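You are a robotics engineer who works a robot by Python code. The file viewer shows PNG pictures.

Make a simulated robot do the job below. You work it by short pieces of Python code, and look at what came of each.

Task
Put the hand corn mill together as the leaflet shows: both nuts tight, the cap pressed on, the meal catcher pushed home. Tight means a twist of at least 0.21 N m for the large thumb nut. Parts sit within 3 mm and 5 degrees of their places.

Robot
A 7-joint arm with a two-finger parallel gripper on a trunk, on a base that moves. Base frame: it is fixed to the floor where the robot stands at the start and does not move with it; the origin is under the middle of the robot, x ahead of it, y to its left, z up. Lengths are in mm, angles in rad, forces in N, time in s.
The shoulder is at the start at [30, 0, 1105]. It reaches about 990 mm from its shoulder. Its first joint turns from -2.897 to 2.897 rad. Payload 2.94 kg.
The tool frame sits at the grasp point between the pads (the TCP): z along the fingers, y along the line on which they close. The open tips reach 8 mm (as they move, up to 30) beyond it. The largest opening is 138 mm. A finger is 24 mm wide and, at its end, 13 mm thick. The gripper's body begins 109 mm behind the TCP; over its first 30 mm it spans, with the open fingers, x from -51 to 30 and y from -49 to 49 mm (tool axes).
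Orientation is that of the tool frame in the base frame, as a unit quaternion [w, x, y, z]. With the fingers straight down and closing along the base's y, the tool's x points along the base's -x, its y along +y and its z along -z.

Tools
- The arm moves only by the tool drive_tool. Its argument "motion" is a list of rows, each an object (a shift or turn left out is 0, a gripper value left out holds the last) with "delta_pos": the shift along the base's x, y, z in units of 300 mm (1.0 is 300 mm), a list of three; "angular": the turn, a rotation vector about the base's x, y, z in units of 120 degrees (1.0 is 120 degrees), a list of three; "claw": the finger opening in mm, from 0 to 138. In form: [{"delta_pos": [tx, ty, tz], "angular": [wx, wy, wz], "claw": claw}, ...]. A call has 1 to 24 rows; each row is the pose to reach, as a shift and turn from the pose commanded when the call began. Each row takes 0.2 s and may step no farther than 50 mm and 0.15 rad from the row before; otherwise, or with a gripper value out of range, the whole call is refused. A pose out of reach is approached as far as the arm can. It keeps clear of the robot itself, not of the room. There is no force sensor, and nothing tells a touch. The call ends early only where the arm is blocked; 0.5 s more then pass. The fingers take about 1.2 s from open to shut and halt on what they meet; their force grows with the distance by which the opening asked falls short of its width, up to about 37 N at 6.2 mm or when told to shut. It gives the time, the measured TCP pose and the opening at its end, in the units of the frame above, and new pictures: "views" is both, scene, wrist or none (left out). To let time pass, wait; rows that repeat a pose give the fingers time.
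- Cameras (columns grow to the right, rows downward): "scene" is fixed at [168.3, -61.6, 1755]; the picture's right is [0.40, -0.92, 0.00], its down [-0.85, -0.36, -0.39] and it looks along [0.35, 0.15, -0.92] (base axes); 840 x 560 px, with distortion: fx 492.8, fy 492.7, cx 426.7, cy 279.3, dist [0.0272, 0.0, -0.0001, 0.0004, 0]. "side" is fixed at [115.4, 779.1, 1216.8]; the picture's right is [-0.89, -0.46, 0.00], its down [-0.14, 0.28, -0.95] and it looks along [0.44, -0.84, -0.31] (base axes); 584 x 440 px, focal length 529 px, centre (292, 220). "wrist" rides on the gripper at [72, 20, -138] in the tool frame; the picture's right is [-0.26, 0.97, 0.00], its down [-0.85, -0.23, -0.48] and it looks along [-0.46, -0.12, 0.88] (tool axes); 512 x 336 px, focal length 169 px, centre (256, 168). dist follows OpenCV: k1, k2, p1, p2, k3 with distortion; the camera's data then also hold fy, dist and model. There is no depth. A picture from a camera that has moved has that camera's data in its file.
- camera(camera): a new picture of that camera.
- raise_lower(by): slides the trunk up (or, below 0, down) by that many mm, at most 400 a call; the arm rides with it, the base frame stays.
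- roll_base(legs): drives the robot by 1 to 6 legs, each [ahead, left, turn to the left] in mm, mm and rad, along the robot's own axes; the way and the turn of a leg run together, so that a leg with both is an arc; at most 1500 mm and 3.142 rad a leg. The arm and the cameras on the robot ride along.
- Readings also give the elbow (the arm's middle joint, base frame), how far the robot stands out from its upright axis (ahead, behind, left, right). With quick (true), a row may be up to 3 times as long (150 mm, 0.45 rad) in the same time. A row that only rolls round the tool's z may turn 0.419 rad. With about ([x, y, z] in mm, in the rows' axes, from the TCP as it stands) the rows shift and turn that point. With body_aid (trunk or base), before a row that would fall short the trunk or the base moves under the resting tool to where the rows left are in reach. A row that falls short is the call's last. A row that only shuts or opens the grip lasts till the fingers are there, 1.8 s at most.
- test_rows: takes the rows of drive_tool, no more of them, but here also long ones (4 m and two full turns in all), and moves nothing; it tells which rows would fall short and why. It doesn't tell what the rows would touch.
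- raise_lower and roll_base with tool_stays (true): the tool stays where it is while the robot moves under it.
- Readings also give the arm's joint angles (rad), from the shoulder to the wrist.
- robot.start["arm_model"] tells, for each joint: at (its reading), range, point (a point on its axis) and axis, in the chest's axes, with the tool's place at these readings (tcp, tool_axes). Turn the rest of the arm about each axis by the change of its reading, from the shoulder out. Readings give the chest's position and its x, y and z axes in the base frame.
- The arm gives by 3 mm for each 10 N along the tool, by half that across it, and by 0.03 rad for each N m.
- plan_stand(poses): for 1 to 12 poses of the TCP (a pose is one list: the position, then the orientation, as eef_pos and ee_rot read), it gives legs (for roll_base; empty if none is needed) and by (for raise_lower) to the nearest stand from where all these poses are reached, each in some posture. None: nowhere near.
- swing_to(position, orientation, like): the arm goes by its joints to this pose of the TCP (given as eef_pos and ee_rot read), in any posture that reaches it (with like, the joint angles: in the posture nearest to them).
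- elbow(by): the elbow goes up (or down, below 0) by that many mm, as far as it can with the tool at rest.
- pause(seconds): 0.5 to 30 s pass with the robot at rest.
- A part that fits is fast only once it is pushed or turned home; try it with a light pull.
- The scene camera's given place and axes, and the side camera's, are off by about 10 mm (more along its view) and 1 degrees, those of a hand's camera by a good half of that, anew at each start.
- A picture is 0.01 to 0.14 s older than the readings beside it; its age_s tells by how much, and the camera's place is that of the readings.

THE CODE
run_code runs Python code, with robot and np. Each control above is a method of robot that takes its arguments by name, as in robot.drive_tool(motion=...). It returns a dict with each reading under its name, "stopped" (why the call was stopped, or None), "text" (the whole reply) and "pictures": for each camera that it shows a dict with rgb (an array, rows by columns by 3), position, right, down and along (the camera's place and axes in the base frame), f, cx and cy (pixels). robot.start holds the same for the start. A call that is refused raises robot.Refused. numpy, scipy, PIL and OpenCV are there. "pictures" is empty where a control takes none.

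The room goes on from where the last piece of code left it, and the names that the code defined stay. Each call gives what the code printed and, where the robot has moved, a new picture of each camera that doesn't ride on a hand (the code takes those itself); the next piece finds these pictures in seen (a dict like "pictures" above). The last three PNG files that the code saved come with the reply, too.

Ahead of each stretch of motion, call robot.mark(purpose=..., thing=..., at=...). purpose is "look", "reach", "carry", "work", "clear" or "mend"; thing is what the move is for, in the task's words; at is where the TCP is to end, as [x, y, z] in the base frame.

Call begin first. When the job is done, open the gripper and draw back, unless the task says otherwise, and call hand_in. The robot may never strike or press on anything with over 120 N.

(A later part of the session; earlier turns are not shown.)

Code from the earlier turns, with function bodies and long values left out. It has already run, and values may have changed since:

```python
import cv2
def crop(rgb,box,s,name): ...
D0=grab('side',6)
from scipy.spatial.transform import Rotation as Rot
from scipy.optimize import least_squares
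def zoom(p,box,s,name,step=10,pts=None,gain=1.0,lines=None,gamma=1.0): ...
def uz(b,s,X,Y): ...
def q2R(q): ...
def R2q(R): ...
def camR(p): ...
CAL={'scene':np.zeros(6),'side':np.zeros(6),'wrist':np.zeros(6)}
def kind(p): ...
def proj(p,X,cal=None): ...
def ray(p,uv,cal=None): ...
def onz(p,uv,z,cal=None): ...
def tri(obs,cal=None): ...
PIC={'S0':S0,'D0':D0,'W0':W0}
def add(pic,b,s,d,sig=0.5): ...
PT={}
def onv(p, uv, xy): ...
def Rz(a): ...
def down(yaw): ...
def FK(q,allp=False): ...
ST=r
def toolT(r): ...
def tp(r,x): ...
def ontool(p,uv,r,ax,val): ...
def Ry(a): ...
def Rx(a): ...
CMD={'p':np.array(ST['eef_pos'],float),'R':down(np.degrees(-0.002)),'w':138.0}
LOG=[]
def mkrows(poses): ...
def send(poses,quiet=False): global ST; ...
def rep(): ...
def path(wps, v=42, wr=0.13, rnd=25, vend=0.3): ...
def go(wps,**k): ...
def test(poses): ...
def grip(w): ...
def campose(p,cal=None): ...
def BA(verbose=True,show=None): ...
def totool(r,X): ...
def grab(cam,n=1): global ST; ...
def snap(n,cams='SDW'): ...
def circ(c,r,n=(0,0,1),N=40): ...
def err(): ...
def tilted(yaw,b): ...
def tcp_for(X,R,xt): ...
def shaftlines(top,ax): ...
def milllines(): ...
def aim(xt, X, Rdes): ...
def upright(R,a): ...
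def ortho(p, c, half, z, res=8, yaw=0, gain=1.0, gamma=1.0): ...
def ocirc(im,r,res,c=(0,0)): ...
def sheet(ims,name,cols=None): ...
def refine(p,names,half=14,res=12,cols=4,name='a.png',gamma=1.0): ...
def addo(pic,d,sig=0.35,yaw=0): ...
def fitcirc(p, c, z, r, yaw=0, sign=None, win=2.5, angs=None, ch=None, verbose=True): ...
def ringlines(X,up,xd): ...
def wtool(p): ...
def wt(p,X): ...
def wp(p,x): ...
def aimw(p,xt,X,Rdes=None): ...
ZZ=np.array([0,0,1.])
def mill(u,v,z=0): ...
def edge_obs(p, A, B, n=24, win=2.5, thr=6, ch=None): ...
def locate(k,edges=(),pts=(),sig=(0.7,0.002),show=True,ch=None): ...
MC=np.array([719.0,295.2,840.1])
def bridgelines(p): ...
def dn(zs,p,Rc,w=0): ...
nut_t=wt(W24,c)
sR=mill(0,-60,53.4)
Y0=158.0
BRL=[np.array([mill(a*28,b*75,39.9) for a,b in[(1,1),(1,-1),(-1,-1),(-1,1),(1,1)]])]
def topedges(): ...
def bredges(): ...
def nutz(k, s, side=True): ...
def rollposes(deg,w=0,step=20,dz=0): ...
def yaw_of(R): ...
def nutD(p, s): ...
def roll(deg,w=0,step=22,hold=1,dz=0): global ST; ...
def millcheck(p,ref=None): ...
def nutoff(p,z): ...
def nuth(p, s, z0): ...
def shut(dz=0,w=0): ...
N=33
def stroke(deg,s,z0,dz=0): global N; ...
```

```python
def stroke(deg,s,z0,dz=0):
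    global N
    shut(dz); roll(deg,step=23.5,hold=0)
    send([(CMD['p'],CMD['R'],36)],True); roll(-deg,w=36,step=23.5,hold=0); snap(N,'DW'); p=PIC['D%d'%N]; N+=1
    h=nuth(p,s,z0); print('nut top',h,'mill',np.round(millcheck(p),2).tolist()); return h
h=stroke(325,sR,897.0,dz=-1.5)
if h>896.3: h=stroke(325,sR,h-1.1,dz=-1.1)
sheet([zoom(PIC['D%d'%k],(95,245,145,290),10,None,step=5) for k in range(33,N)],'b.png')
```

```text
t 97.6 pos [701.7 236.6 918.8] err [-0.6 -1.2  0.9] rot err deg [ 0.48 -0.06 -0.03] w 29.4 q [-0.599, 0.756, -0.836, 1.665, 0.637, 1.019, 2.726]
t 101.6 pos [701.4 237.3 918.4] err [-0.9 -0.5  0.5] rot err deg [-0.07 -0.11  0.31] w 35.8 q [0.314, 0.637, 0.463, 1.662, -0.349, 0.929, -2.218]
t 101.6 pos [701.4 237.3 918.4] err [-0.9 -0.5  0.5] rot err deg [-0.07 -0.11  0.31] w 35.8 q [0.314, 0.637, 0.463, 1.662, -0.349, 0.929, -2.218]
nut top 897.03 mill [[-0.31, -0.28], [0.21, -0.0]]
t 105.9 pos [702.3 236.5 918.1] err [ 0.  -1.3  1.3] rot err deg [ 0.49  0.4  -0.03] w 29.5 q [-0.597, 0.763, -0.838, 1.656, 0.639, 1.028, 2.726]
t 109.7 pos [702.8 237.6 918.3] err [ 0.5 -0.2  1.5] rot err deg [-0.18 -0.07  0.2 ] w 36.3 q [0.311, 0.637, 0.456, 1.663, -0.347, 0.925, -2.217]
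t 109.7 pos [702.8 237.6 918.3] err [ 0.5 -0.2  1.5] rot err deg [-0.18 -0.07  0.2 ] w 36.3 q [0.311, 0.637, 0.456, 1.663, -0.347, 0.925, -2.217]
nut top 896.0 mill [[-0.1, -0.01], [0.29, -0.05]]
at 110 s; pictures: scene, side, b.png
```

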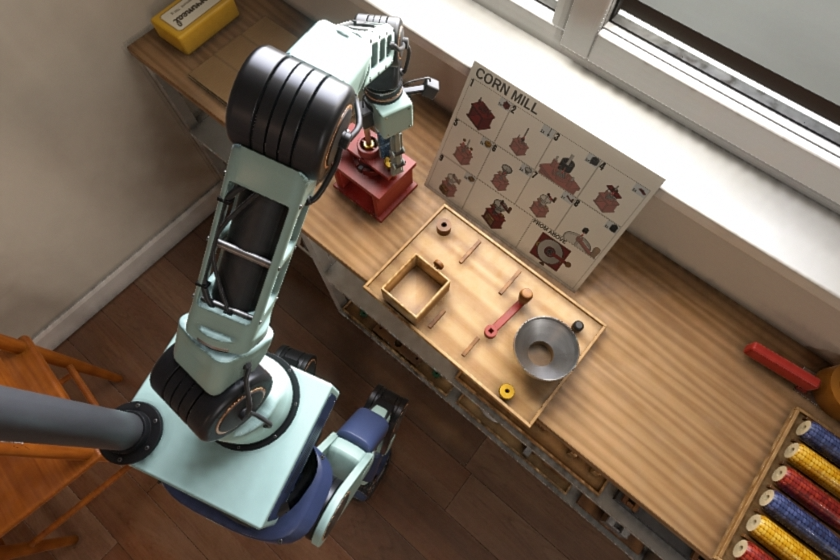

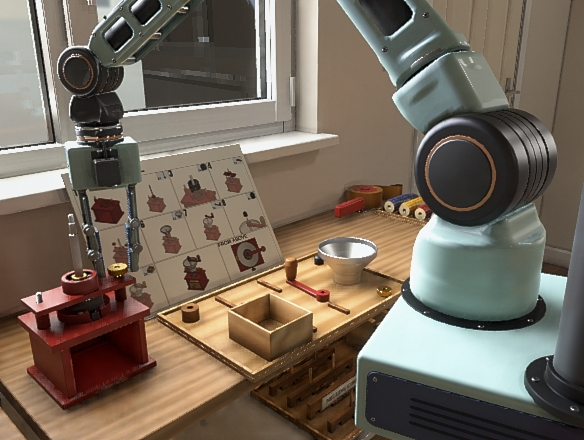

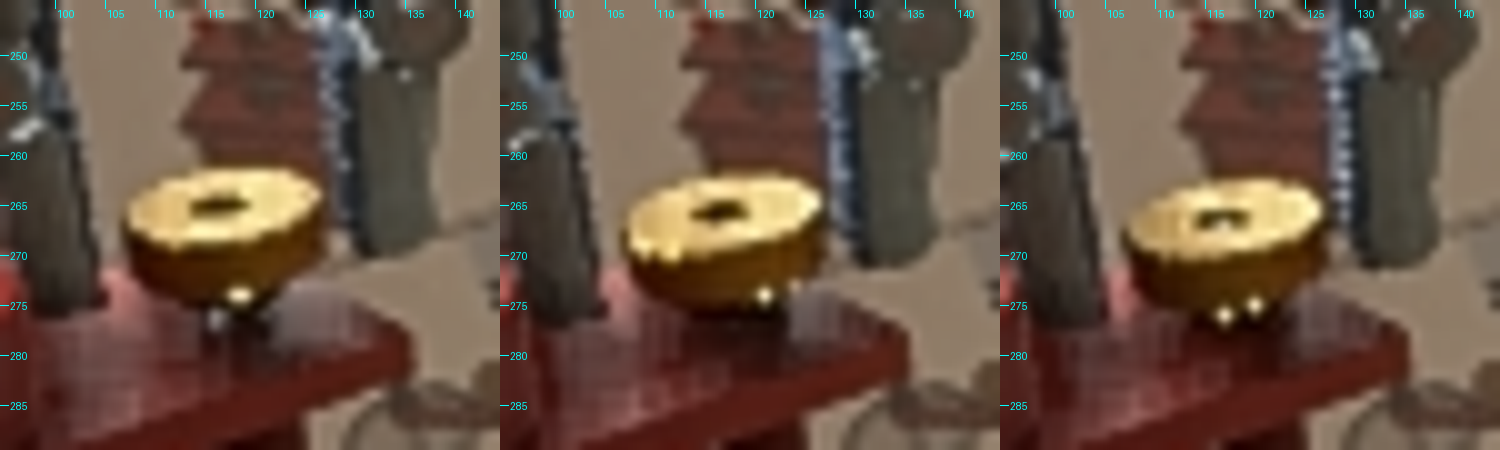

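```python
def twist():
    R,t=toolT(ST); return float(np.degrees(Rot.from_matrix(R@CMD['R'].T).as_rotvec()[2]))
def feel(segs,w):
    tot=0
    for d in segs:
        roll(d,w=w,step=23.5,hold=0); tot+=d
        D=grab('side',1); m=np.array(millcheck(D)); tw=twist()
        print('  turned',tot,'twist deg',round(tw,2),'mill',m.round(2).tolist())
        if tw>0.65 or np.nanmax(np.abs(m))>1.0: return tot,True
    return tot,False
shut(-1.1,27.2); print(ST['gripper_width'])
tot,hit=feel([117,94,70,44],27.2)
if not hit:
    send([(CMD['p'],CMD['R'],36)],True); roll(-tot,w=36,step=23.5,hold=0)
snap(N,'DW'); p=PIC['D%d'%N]; N+=1
sheet([zoom(PIC['D%d'%k],(95,245,145,290),10,None,step=5) for k in range(N-3,N)],'b.png')
```

```text
29.9
t 112.1 pos [702.5 237.2 915.7] err [ 0.2 -0.6 -0. ] rot err deg [-0.02  0.3  -0.2 ] w 29.9 q [-0.026, 0.599, -0.007, 1.658, -0.005, 0.895, -0.429]
  turned 117 twist deg -0.2 mill [[-0.09, -0.04], [0.21, 0.03]]
t 113.3 pos [702.7 237.  916. ] err [ 0.4 -0.8  0.3] rot err deg [-0.03  0.19  0.21] w 29.3 q [-0.316, 0.634, -0.407, 1.656, 0.286, 0.922, 0.986]
  turned 211 twist deg 0.21 mill [[-0.08, -0.04], [0.25, 0.01]]
t 114.2 pos [704.  237.6 917.9] err [ 1.7 -0.2  2.2] rot err deg [ 0.03 -0.09  0.34] w 29.8 q [-0.503, 0.698, -0.677, 1.662, 0.499, 0.967, 2.051]
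  turned 281 twist deg 0.34 mill [[-0.06, -0.06], [0.25, 0.01]]
t 115.0 pos [702.2 236.7 918.6] err [-0.1 -1.1  2.9] rot err deg [-0.09  0.06  0.32] w 30.1 q [-0.604, 0.763, -0.841, 1.66, 0.635, 1.021, 2.724]
  turned 325 twist deg 0.32 mill [[-0.05, -0.08], [0.24, 0.01]]
t 119.2 pos [703.3 238.2 916.4] err [1.  0.4 0.7] rot err deg [-0.07 -0.11  0.42] w 36.3 q [0.312, 0.637, 0.459, 1.667, -0.347, 0.92, -2.22]
t 119.2 pos [703.3 238.2 916.4] err [1.  0.4 0.7] rot err deg [-0.07 -0.11  0.42] w 36.3 q [0.312, 0.637, 0.459, 1.667, -0.347, 0.92, -2.22]
at 119 s; pictures: scene, side, b.png
```

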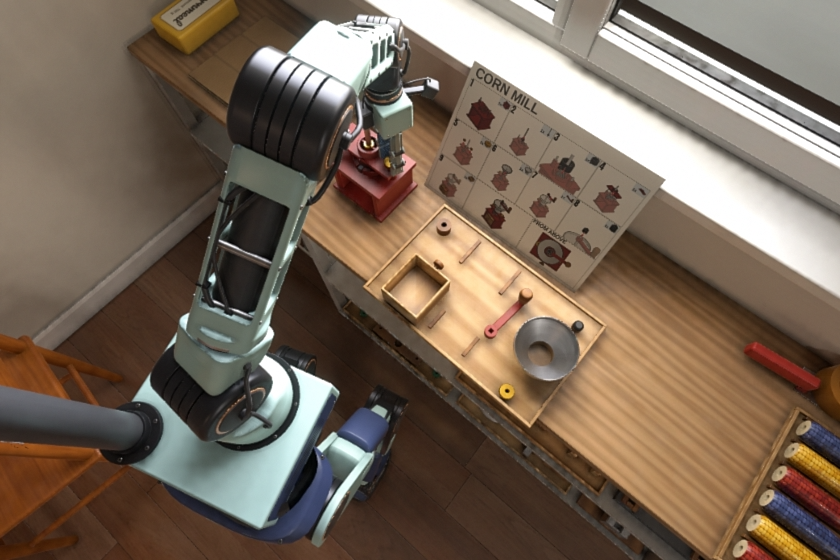

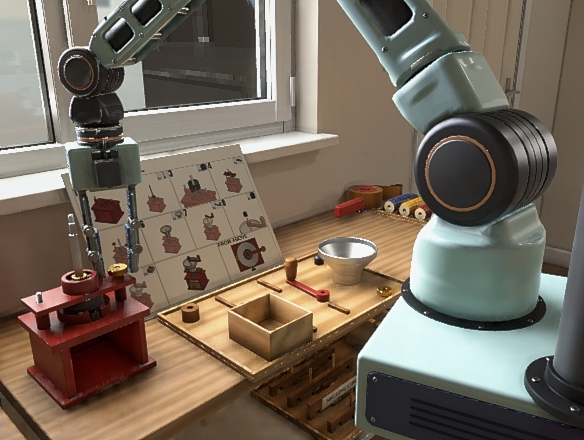

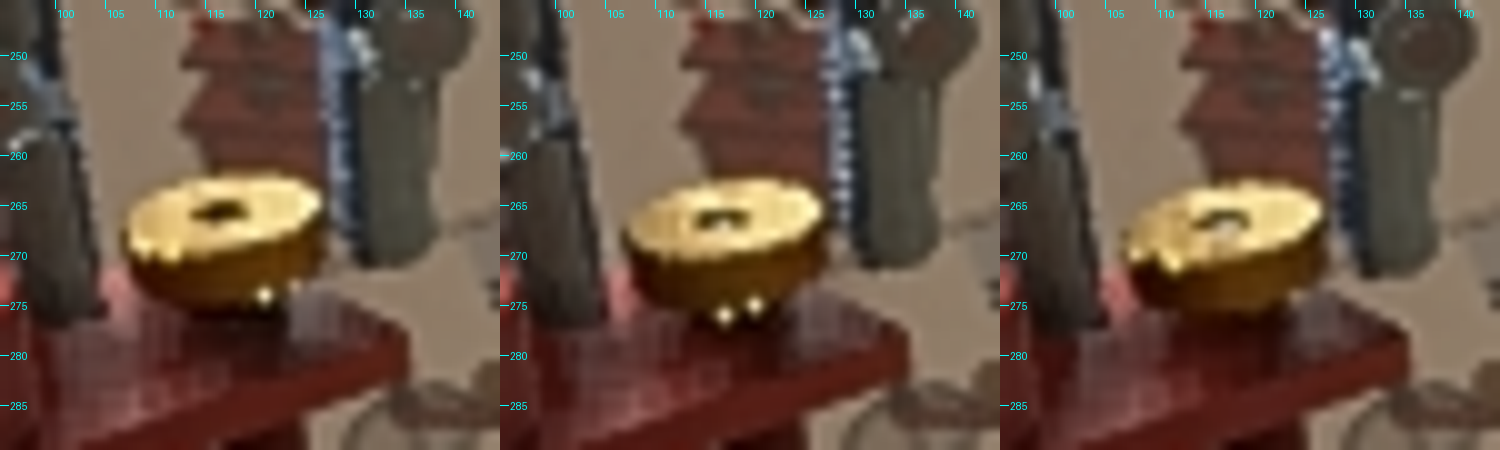

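```python
def nuttop(p,s,z0,r=14.5):
    # z of the nut's top from its far rim against the background (yellowness edge)
    t,_=ray(p,(0,0)); az=np.arctan2(s[1]-t[1],s[0]-t[0]); zs=np.arange(z0-5,z0+5,.05)
    img=p['rgb'].astype(np.float32); y=img[...,1]-0.3*img[...,2]; out=[]
    for a in az+np.radians(np.arange(-45,46,5)):
        X=np.stack([np.full_like(zs,s[0]+r*np.cos(a)),np.full_like(zs,s[1]+r*np.sin(a)),zs],1); uv=proj(p,X).astype(np.float32)
        v=cv2.remap(y,uv[None,:,0],uv[None,:,1],cv2.INTER_LINEAR)[0]; lo=v[-25:].mean(); hi=v[40:].max(); k=np.where(v>(lo+hi)/2)[0].max(); out.append(zs[k])
    return round(float(np.mean(out)),2)
for k,z in zip(range(32,N),(899,898,897,896,895)): print(k,nuttop(PIC['D%d'%k],sR,z))
sheet([zoom(PIC['W%d'%k],(235,138,280,180),10,None,step=5,gain=1.5) for k in range(N-3,N)],'a.png')
```

```text
32 899.08
33 898.12
34 896.88
35 895.98
36 895.33
at 119 s; pictures: a.png
```

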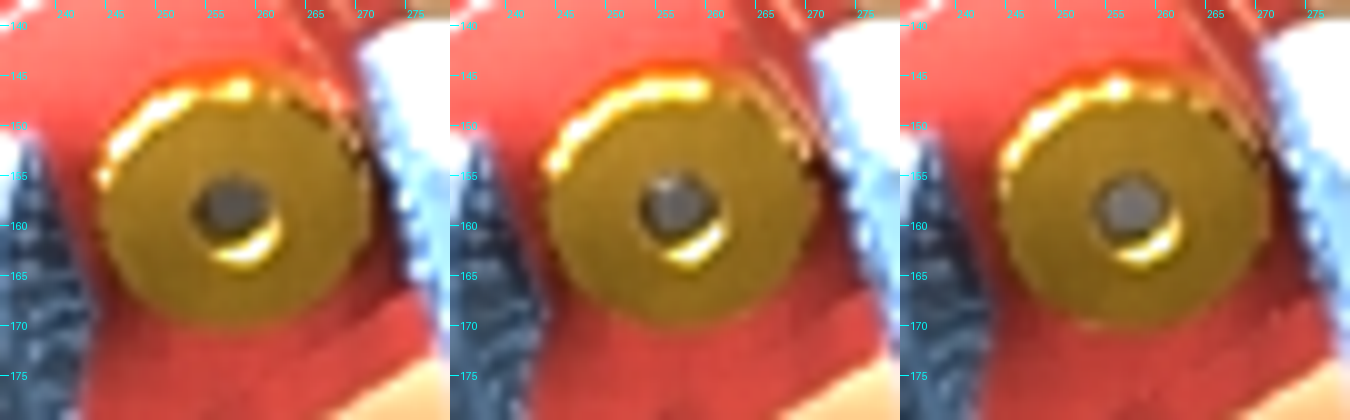

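```python
shut(0,0); snap(N,'W'); N+=1
tot,hit=feel([23],0)
if not hit: tot,hit=feel([23],0)
if not hit: tot,hit=feel([23],0)
snap(N,'DW'); N+=1
sheet([zoom(PIC['W%d'%k],(235,138,280,180),10,None,step=5,gain=1.5) for k in range(N-2,N)],'a.png')
```

```text
t 120.0 pos [702.9 236.9 917.1] err [ 0.6 -0.9  1.4] rot err deg [-0.07 -0.11  0.31] w 29.7 q [0.312, 0.637, 0.459, 1.667, -0.347, 0.922, -2.22]
t 120.6 pos [702.9 237.  917. ] err [ 0.6 -0.8  1.3] rot err deg [ 0.18 -0.12  0.55] w 28.6 q [0.253, 0.621, 0.372, 1.665, -0.276, 0.909, -1.878]
  turned 23 twist deg 0.55 mill [[-0.39, -0.57], [0.21, 0.01]]
t 121.4 pos [703.  237.1 917. ] err [ 0.7 -0.7  1.3] rot err deg [ 0.14 -0.15  0.42] w 29.2 q [0.185, 0.609, 0.278, 1.667, -0.209, 0.899, -1.522]
  turned 23 twist deg 0.42 mill [[-0.0, -0.04], [-0.0, -0.02]]
t 122.1 pos [703.2 237.  917. ] err [ 0.9 -0.8  1.3] rot err deg [-0.08 -0.13  0.92] w 29.2 q [0.115, 0.6, 0.187, 1.665, -0.148, 0.894, -1.175]
  turned 23 twist deg 0.92 mill [[0.03, -0.03], [0.04, -0.02]]
t 122.1 pos [703.2 237.  917. ] err [ 0.9 -0.8  1.3] rot err deg [-0.08 -0.13  0.92] w 29.2 q [0.115, 0.6, 0.187, 1.665, -0.148, 0.894, -1.175]
at 122 s; pictures: scene, side, a.png
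```

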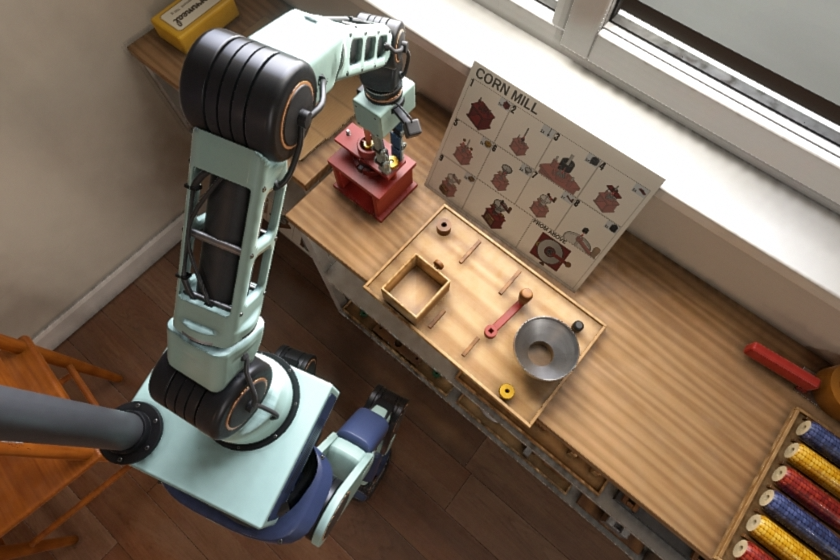

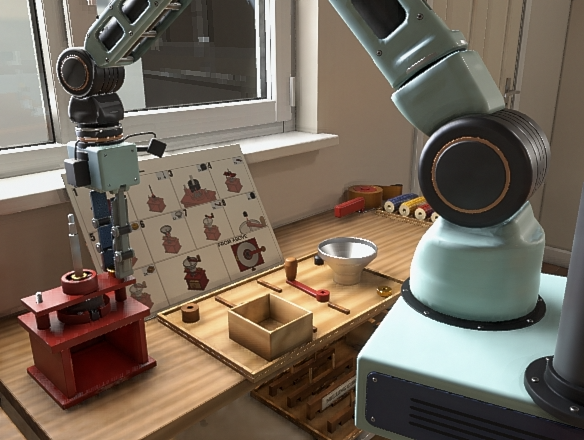

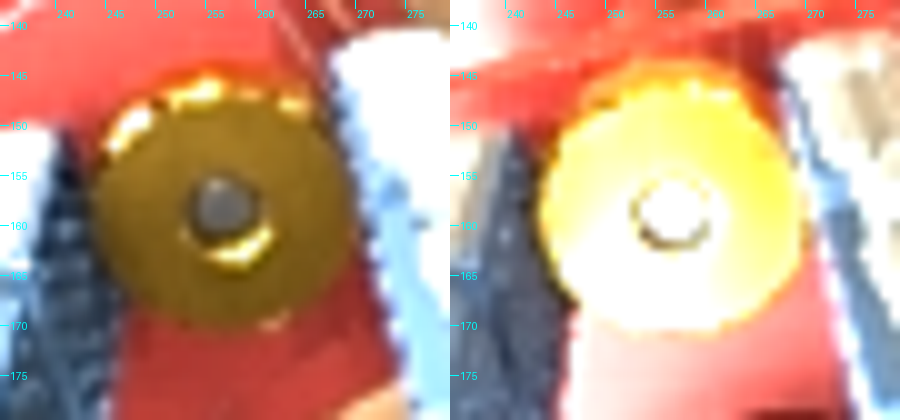

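```python
tot,hit=feel([23],0)
tot,hit=feel([15],0)
snap(N,'DW'); N+=1
zoom(PIC['W%d'%(N-1)],(130,40,400,270),4.5,'a.png')
```

```text
t 122.7 pos [703.2 238.1 916.3] err [0.9 0.3 0.6] rot err deg [0.07 0.03 0.89] w 29.5 q [0.051, 0.597, 0.098, 1.662, -0.079, 0.894, -0.824]
  turned 23 twist deg 0.89 mill [[0.01, -0.03], [-0.02, -0.0]]
t 123.5 pos [703.1 237.7 916.5] err [ 0.8 -0.1  0.8] rot err deg [ 0.04 -0.07  0.15] w 29.5 q [0.007, 0.595, 0.037, 1.662, -0.035, 0.892, -0.583]
  turned 15 twist deg 0.15 mill [[0.03, -0.03], [-0.04, 0.1]]
t 123.5 pos [703.1 237.7 916.5] err [ 0.8 -0.1  0.8] rot err deg [ 0.04 -0.07  0.15] w 29.5 q [0.007, 0.595, 0.037, 1.662, -0.035, 0.892, -0.583]
at 123 s; pictures: scene, side, a.png
```

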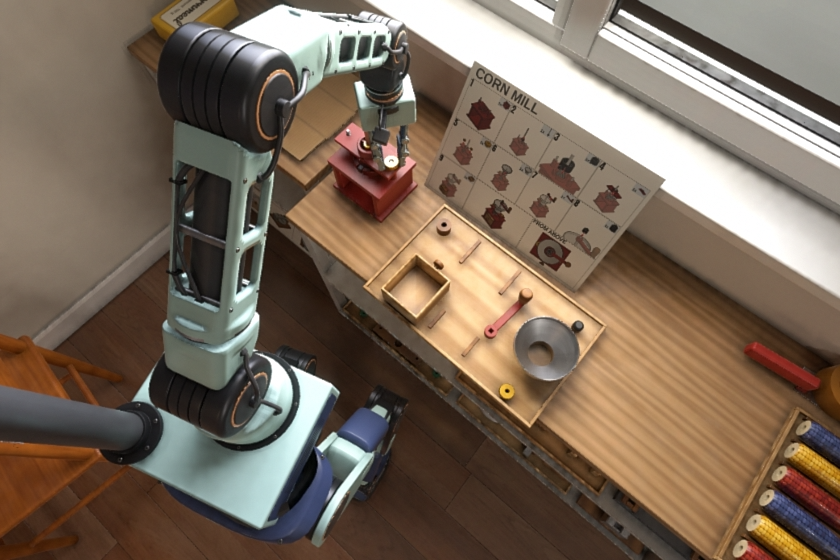

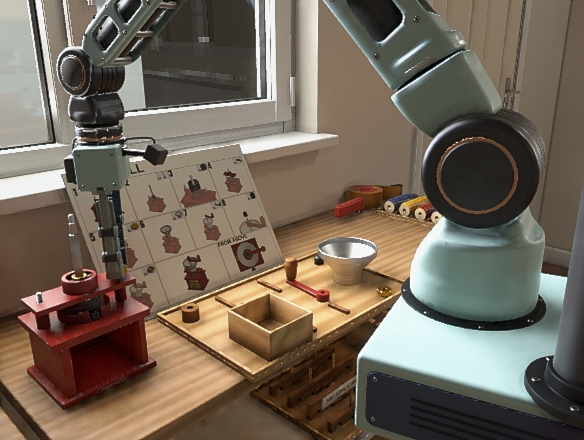

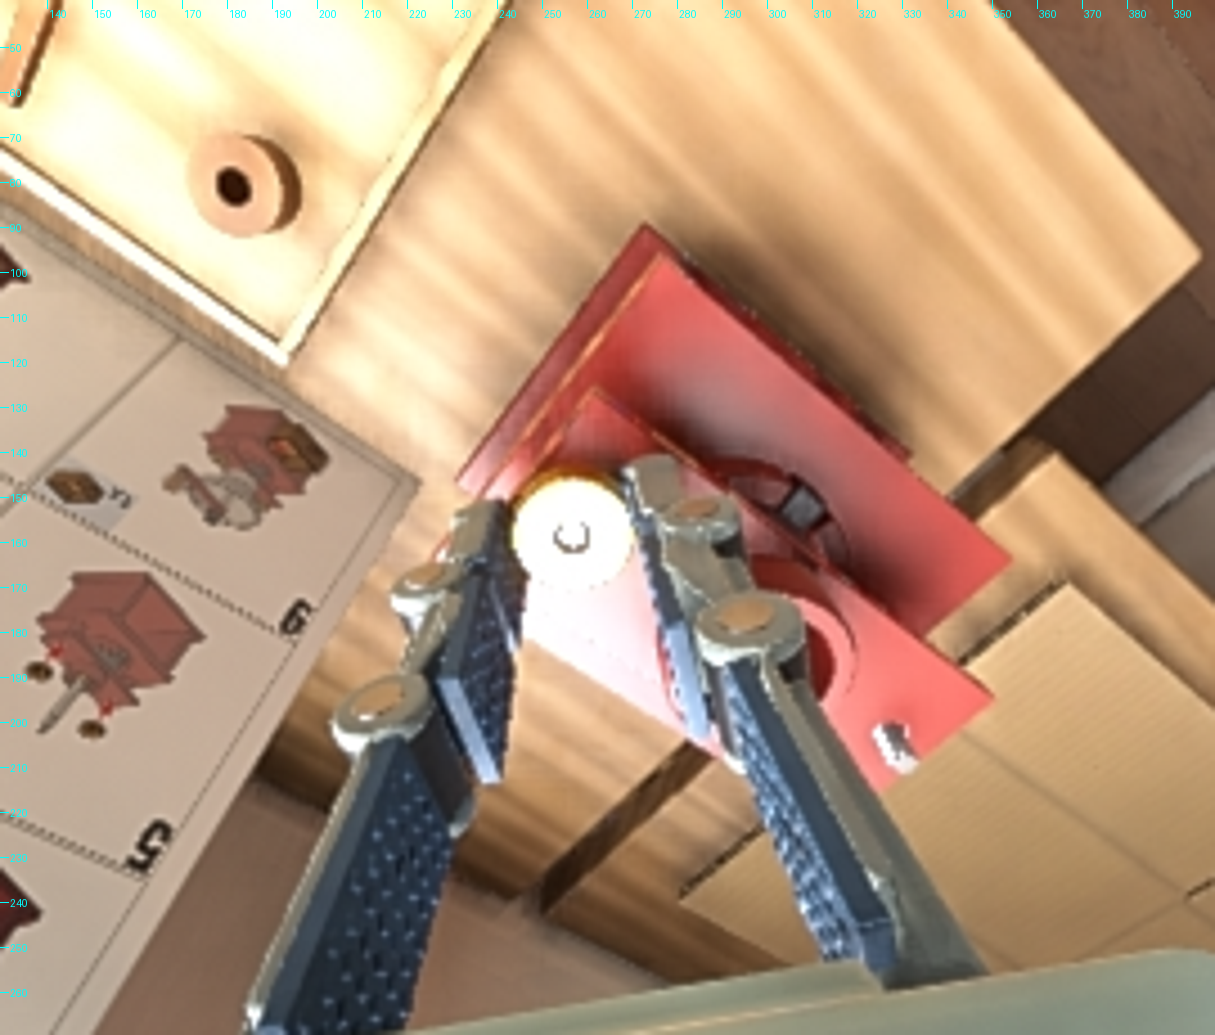

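```python
yc=yaw_of(CMD['R']); print('cmd yaw',yc)
def autolocate(k,verbose=True):
    # silhouette edges (red inside, not red outside) of the top plate and the bridge
    p=PIC[k]; p['id']=k; CAL[k]=np.zeros(6); img=p['rgb'].astype(np.float32)
    red=(img[...,0]+img[...,2]*0.55-1.55*img[...,1])/(img.sum(2)/3+30)
    sig=np.repeat([1.0,0.006],3); cam=campose(p)[1]
    for it in range(3):
        E=[]
        for A,B in topedges()+bredges():
            mid=(A+B)/2; out=mid-MC; out[2]=0; out/=np.linalg.norm(out)
            if (cam-mid)@out>0: continue   # its side face is in view
            for s in np.linspace(.04,.96,30):
                X=A+(B-A)*s; a=proj(p,X); d=proj(p,X+(B-A)*.01)-a; d/=np.linalg.norm(d); n=np.array([-d[1],d[0]])
                if (proj(p,X+out)-a)@n<0: n=-n
                if not(5<a[0]<506 and 5<a[1]<250): continue
                rr=np.arange(-3.5,3.51,.1); uv=(a+rr[:,None]*n).astype(np.float32); v=cv2.remap(red,uv[None,:,0],uv[None,:,1],cv2.INTER_LINEAR)[0]
                i,o=v[:8].mean(),v[-8:].mean()
                if i>0.25 and o<0.12:
                    j=np.where(v<(i+o)/2)[0][0]; E.append((X,a+rr[j]*n,n))
        def f(x):
            cal=dict(CAL); cal[k]=x
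            return np.r_[x/sig,((proj(p,[e[0] for e in E],cal)-[e[1] for e in E])*[e[2] for e in E]).sum(1)/0.4]
        s=least_squares(f,CAL[k],loss='cauchy',x_scale=sig); CAL[k]=s.x
    if verbose: print(k,'n',len(E),'fix',s.x[:3].round(1),np.degrees(s.x[3:]).round(2),'res',np.median(np.abs(s.fun[6:])*.4).round(2))
    return E
for k,y in [(30,yc+107-325),(31,yc+107-325),(32,yc+107),(33,yc+107),(34,yc+107),(35,yc+107),(36,yc+107),(37,yc+107),(38,yc+38),(39,yc)]:
    p=PIC['W%d'%k]; p.pop('id',None); y0=yaw_of(wtool(p)[0]); autolocate('W%d'%k,False); y1=yaw_of(wtool(p)[0])
    print(k,'camera data',round((y0-y+180)%360-180,2),'vision',round((y1-y+180)%360-180,2),wtool(p)[1].round(1))
```

```text
cmd yaw 35.962097089584994
30 camera data 0.43 vision 0.34 [700.9 237.9 921.1]
31 camera data -0.02 vision -0.43 [701.5 238.6 919. ]
32 camera data 0.16 vision -0.14 [702.3 237.9 920.3]
33 camera data 0.52 vision 0.34 [701.8 239.2 920.5]
34 camera data 0.2 vision 0.14 [702.5 237.8 918.9]
35 camera data 0.04 vision 0.04 [702.2 237.4 918.5]
36 camera data 0.32 vision 0.06 [701.7 238.8 916.4]
37 camera data 0.25 vision 0.36 [701.3 237.9 916.2]
38 camera data 0.91 vision 0.19 [700.7 236.9 916.8]
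39 camera data 0.1 vision -1.6 [704.1 235.5 917.6]
at 123 s; pictures: none, as the robot has not moved
```

```python
roll(18,w=0,step=23.5,hold=1); snap(N,'W'); a=N; N+=1
t1=twist()
grip(37); snap(N,'DW'); N+=1
t2=twist(); print('twist loaded',t1,'released',t2)
def relyaw(pa,pb,c=(640,330),half=150):
    qa=dict(pa); qb=dict(pb)
    for k in('position','right','down','along'): qb[k]=qa[k]
    qa.pop('id',None); qb.pop('id',None)
    g=[cv2.cvtColor(q['rgb'],cv2.COLOR_RGB2GRAY).astype(np.float32) for q in(qa,qb)]
    m=np.zeros(g[0].shape,np.uint8); m[10:240,10:500]=255; m[130:,185:350]=0
    P0=cv2.goodFeaturesToTrack(g[0],400,0.005,5,mask=m); P1,st,er=cv2.calcOpticalFlowPyrLK(g[0].astype(np.uint8),g[1].astype(np.uint8),P0,None,winSize=(11,11))
    P0=P0[st[:,0]==1,0]; P1=P1[st[:,0]==1,0]; X=onz(qa,P0,760.); o,d=ray(qa,P0); ok=(d[:,2]<-0.4); X=X[ok]; P1=P1[ok]
    def f(x):
        cal=dict(CAL); cal['tmp']=x; q=dict(qb); q['id']='tmp'; return np.r_[(proj(q,X,cal)-P1).ravel()/0.15,x/np.repeat([1,.02],3)]
    s=least_squares(f,np.zeros(6),loss='cauchy',x_scale=np.repeat([1,.005],3))
    return np.degrees(camR(qa)@s.x[3:]).round(2),(camR(qa)@s.x[:3]).round(2),len(X)
print(relyaw(PIC['W%d'%a],PIC['W%d'%(a+1)]))
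zoom(PIC['D%d'%(N-1)],(85,235,150,295),12,'b.png',step=5)
```

```text
t 124.1 pos [702.9 237.7 916.4] err [ 0.6 -0.1  0.7] rot err deg [-0.24 -0.17  0.57] w 29.5 q [-0.049, 0.593, -0.037, 1.663, 0.01, 0.888, -0.309]
t 124.1 pos [702.9 237.7 916.4] err [ 0.6 -0.1  0.7] rot err deg [-0.24 -0.17  0.57] w 29.5 q [-0.049, 0.593, -0.037, 1.663, 0.01, 0.888, -0.309]
t 124.8 pos [702.8 237.9 916.4] err [0.5 0.1 0.7] rot err deg [-0.15 -0.04 -0.13] w 36.9 q [-0.051, 0.595, -0.038, 1.663, 0.012, 0.89, -0.3]
t 124.8 pos [702.8 237.9 916.4] err [0.5 0.1 0.7] rot err deg [-0.15 -0.04 -0.13] w 36.9 q [-0.051, 0.595, -0.038, 1.663, 0.012, 0.89, -0.3]
twist loaded 0.5673165969313927 released -0.13042071137516087
(array([ 0.05,  0.08, -0.69]), array([ 0.05,  1.01, -0.01]), 394)
at 125 s; pictures: scene, side, b.png
```

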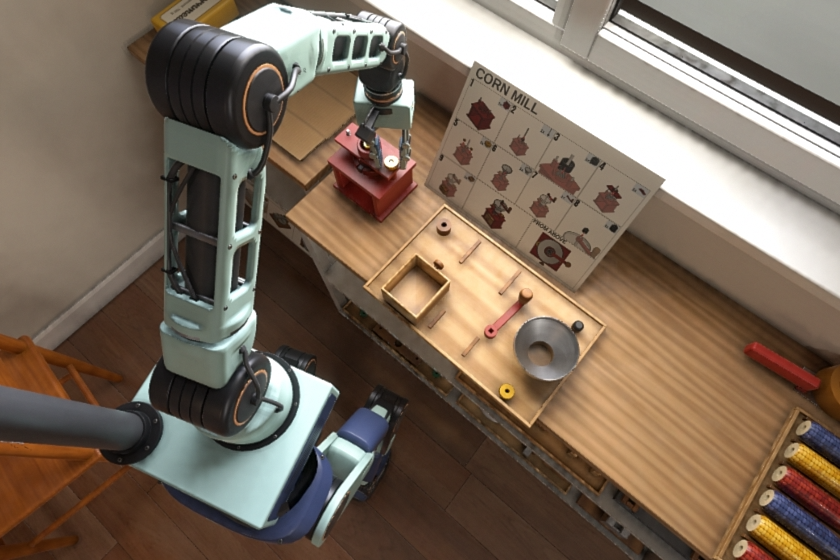

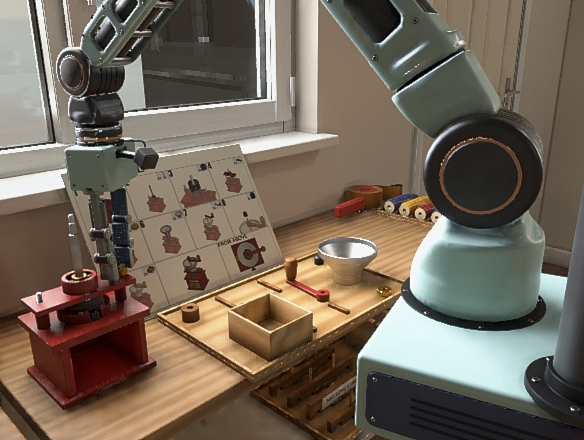

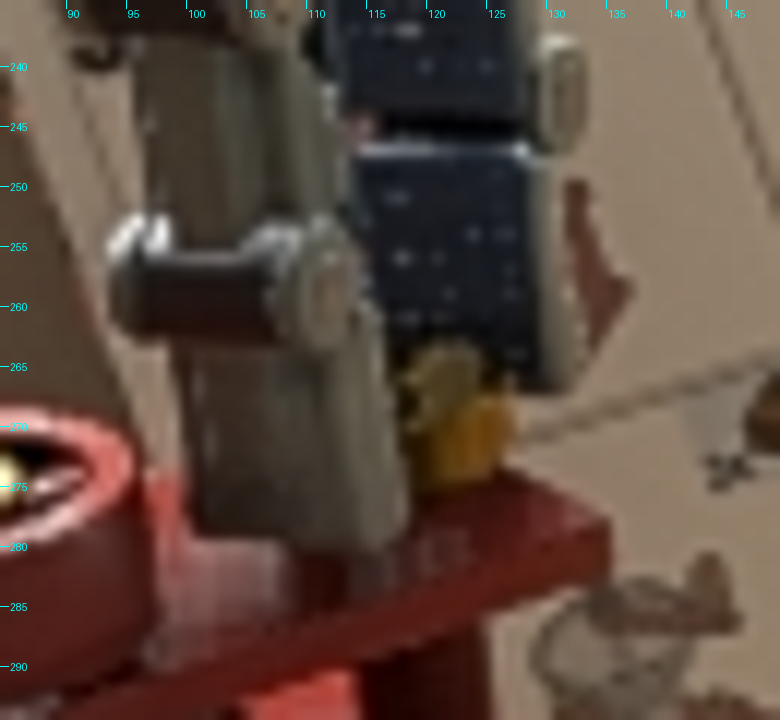

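```python
p0=CMD['p'].copy(); Rc=CMD['R']; nA=PT['nutA']; Rn=down(-17)
pre=np.array([nA[0],nA[1],780+38])
robot.mark(purpose="clear",thing="thumb nut",at=(p0+[0,0,35]).tolist())
ps=path([(p0+[0,0,38],Rc,37),([pre[0]+15,pre[1]+20,900],Rn,44),(pre,Rn,44)],v=42,rnd=18); print(len(ps)); test(ps)
print(np.array([p[0] for p in ps[:5]]).round())
robot.mark(purpose="reach",thing="second thumb nut",at=pre.tolist())
send(ps,True); snap(42); N=43
c,r=fitcirc(W42,nA,760.7,4.3,win=2); print(nA)
print('nut R top',nuttop(D42,sR,895),'mill',millcheck(D42))
sheet([ocirc(ortho(W42,nA,45,760.7,8,-17),15,8),zoom(D42,(10,200,160,340),5,None)],'a.png')
zoom(W42,(0,0,512,336),2.5,'c.png',step=20)
```

```text
17
every row is in reach
[[702. 238. 934.]
 [695. 229. 952.]
 [670. 198. 948.]
 [646. 168. 943.]
 [621. 137. 939.]]
t 128.6 pos [ 391.4 -148.5  817.6] err [-0.6 -1.3 -0.4] rot err deg [-0.11  0.02  0.32] w 43.3 q [0.836, 0.623, -0.265, 2.033, 0.307, 0.522, -1.03]
circle [ 392.19 -147.6 ] r 4.13 rms 0.11
[ 392.00374903 -147.24643039  760.7982764 ]
nut R top 895.2 mill [[0.029999999329447746, 0.009999999776482582], [0.10000000149011612, 0.14000000059604645]]
at 129 s; pictures: scene, side, a.png, c.png
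```

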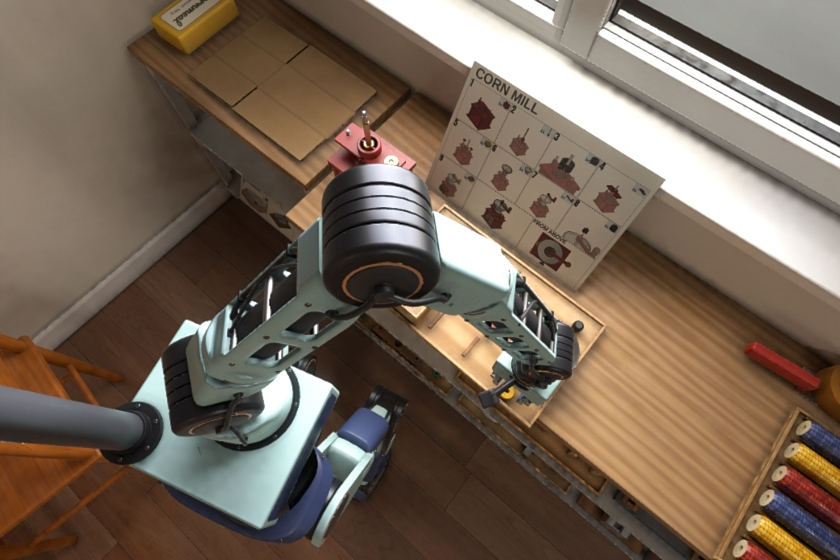

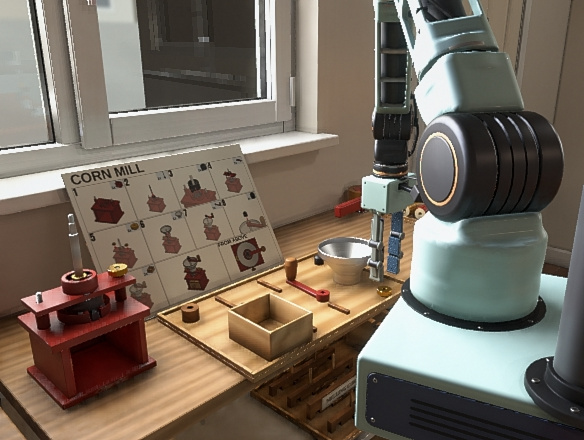

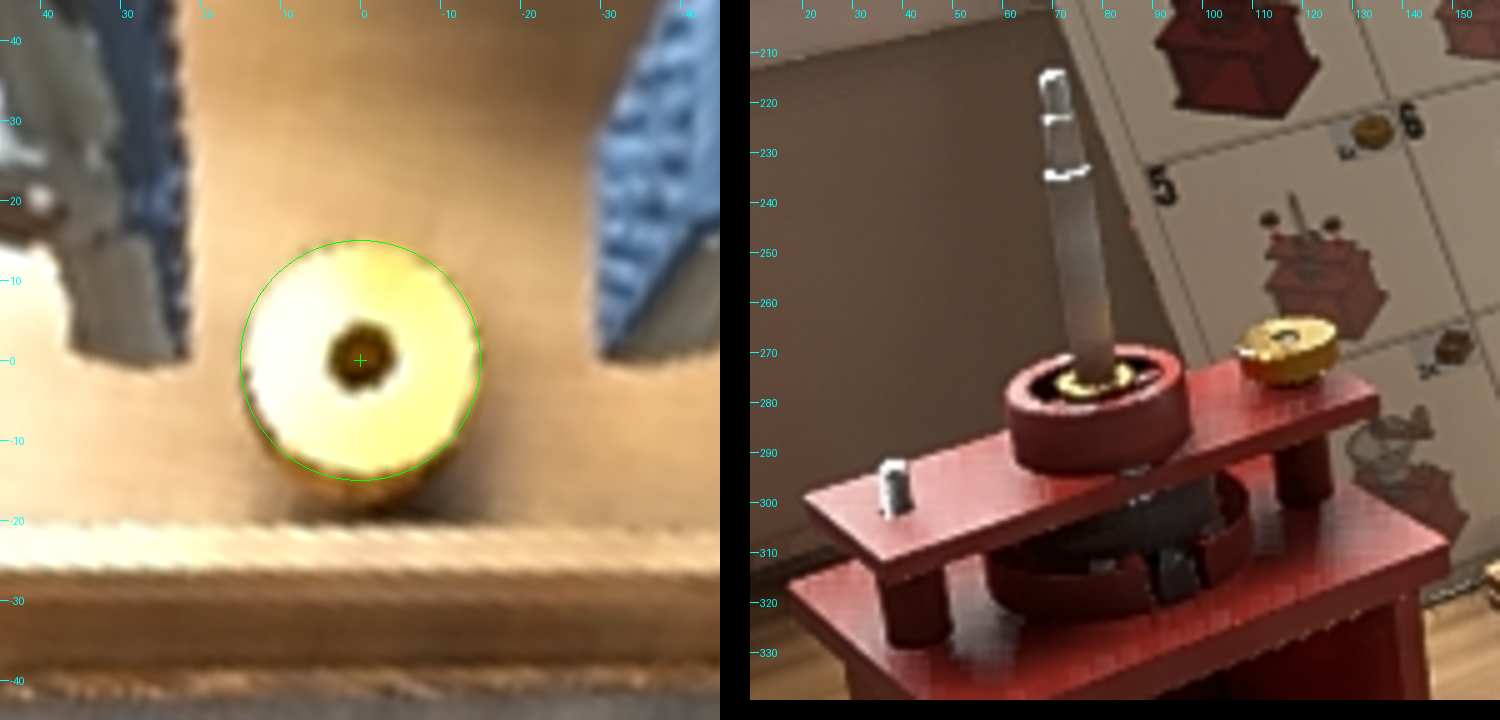

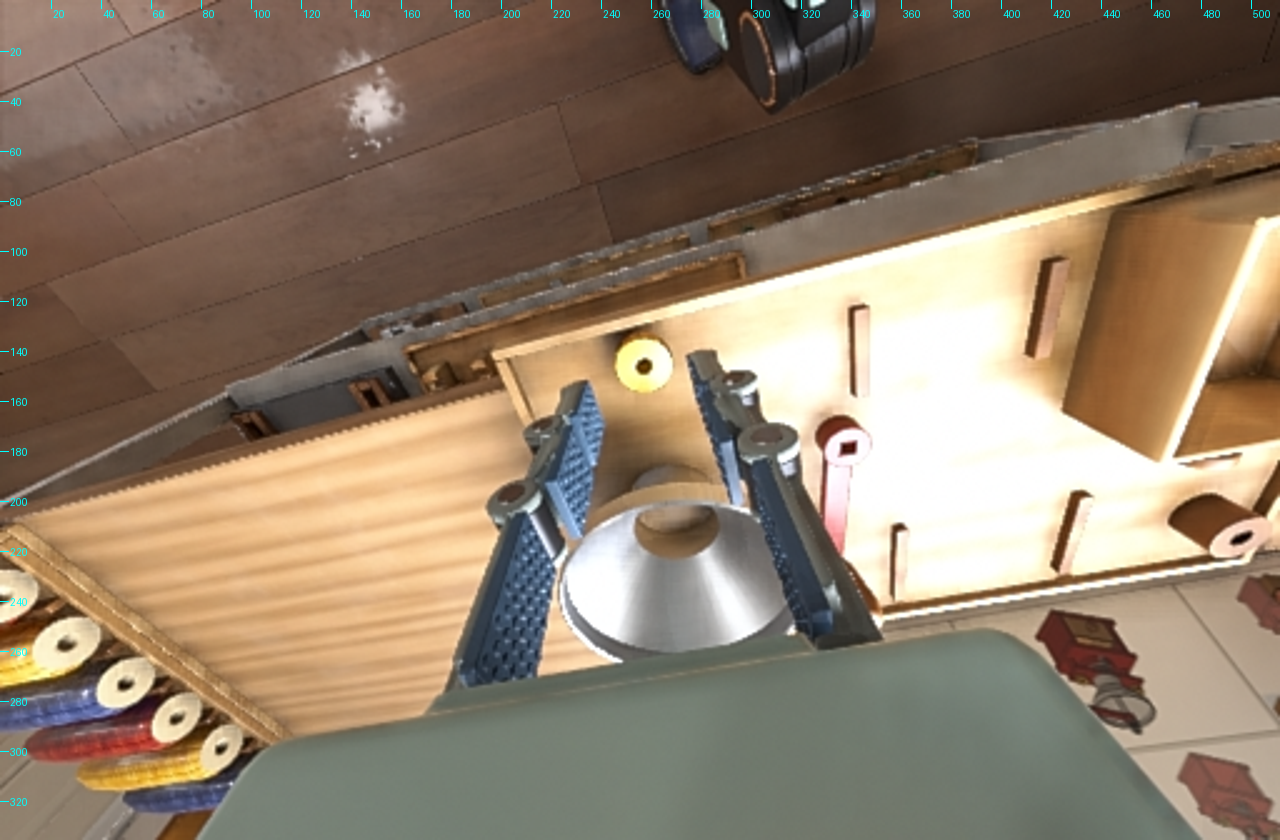

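```python
p,Rc=aimw(W42,np.zeros(3),[c[0],c[1],780.0],Rn)
robot.mark(purpose="reach",thing="second thumb nut",at=p.tolist())
send(path([(p,Rc,42)],v=18,vend=0.2)+[(p,Rc,0)],True); snap(43,'W')
c,r=fitcirc(W43,c,760.7,4.2,win=2); nut_t=wt(W43,c); up_t=ZZ@wtool(W43)[0]; print(nut_t)
sL=mill(0,60,53.4); hov=tcp_for(sL+[0,0,14+9],down(Y0),nut_t); p0=CMD['p'].copy()
ps=[(p0+[0,0,3],CMD['R'],0)]+path([(p0+[0,0,75],down(-5),0),([560,170,945],down(85),0),([668,378,958],down(140),0),([hov[0],hov[1]+2,hov[2]+14],down(Y0-2),0),(hov,down(Y0),0)],v=45,wr=0.148,rnd=20)
P=np.array([q[0] for q in ps]); print(len(ps),np.linalg.norm(P[:,:2]-MC[:2],axis=1).round()[-10:],P[-10:,2].round()); test(ps)
zoom(W43,(210,115,310,200),8,'a.png')
```

```text
t 130.6 pos [ 391.7 -146.1  780.9] err [0.4 0.1 0.8] rot err deg [-0.03 -0.07  0.22] w 29.7 q [0.883, 0.707, -0.213, 2.032, 0.344, 0.436, -1.059]
circle [ 392.91 -146.07] r 4.35 rms 0.1
[-1.53720607  0.31257516 19.75737718]
24 [173. 142. 115.  94.  84.  88.  86.  67.  62.  60.] [947. 949. 951. 953. 955. 957. 956. 953. 946. 936.]
every row is in reach
at 131 s; pictures: scene, side, a.png
```

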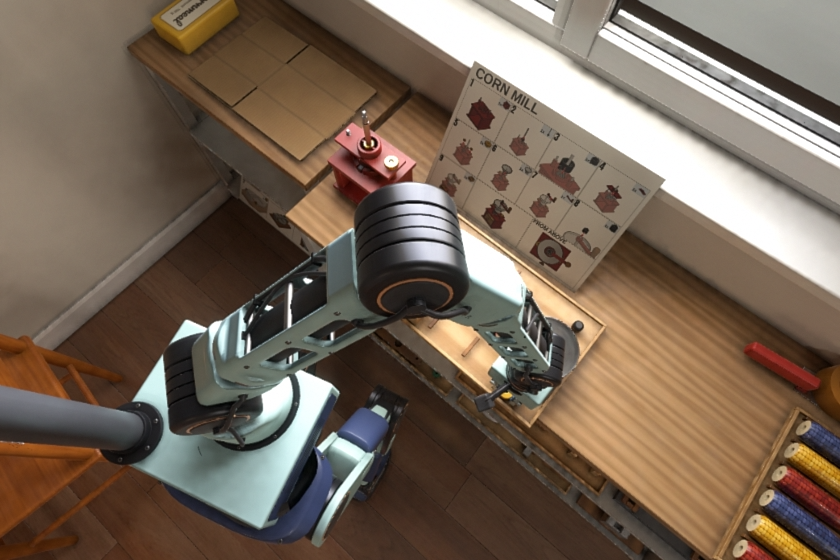

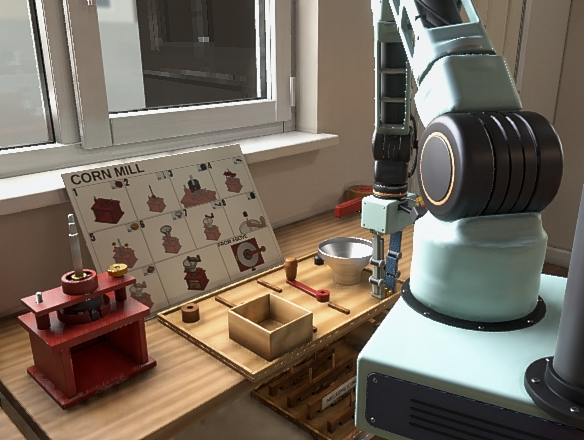

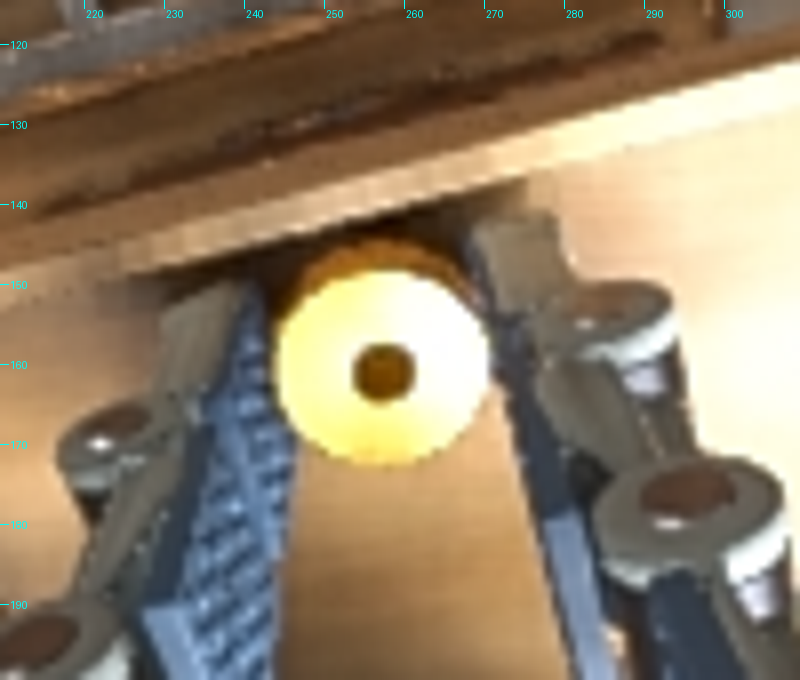

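```python
robot.mark(purpose="carry",thing="second thumb nut",at=hov.tolist())
send(ps,True); snap(44); N=45
print('raw',wp(W44,nut_t),tp(ST,nut_t)); E=autolocate('W44'); X=wp(W44,nut_t); print(X,sL)
L=milllines()[4:]+BRL+[circ(X,15),circ(X,4.3)]
zoom(W44,(190,60,410,250),5.5,'a.png',lines=[proj(W44,l) for l in L],pts=[e[1] for e in E]); zoom(D44,(0,235,90,325),12,'b.png',lines=[proj(D44,l) for l in L])
```

```text
t 135.8 pos [738.2 351.6 935.9] err [ 0.8 -0.9 -0.4] rot err deg [ 0.23 -0.04 -0.15] w 29.7 q [0.115, 0.737, 0.511, 1.442, -0.384, 1.061, -2.285]
raw [735.45354475 350.92998232 917.3800672 ] [736.67356271 351.96759692 916.142735  ]
W44 n 41 fix [ -0.2  -0.1 -10. ] [ 0.08 -0.14 -0.09] res 0.11
[739.87348211 348.35486099 926.01269891] [735.84000254 352.78831752 893.5       ]
at 136 s; pictures: scene, side, a.png, b.png
```

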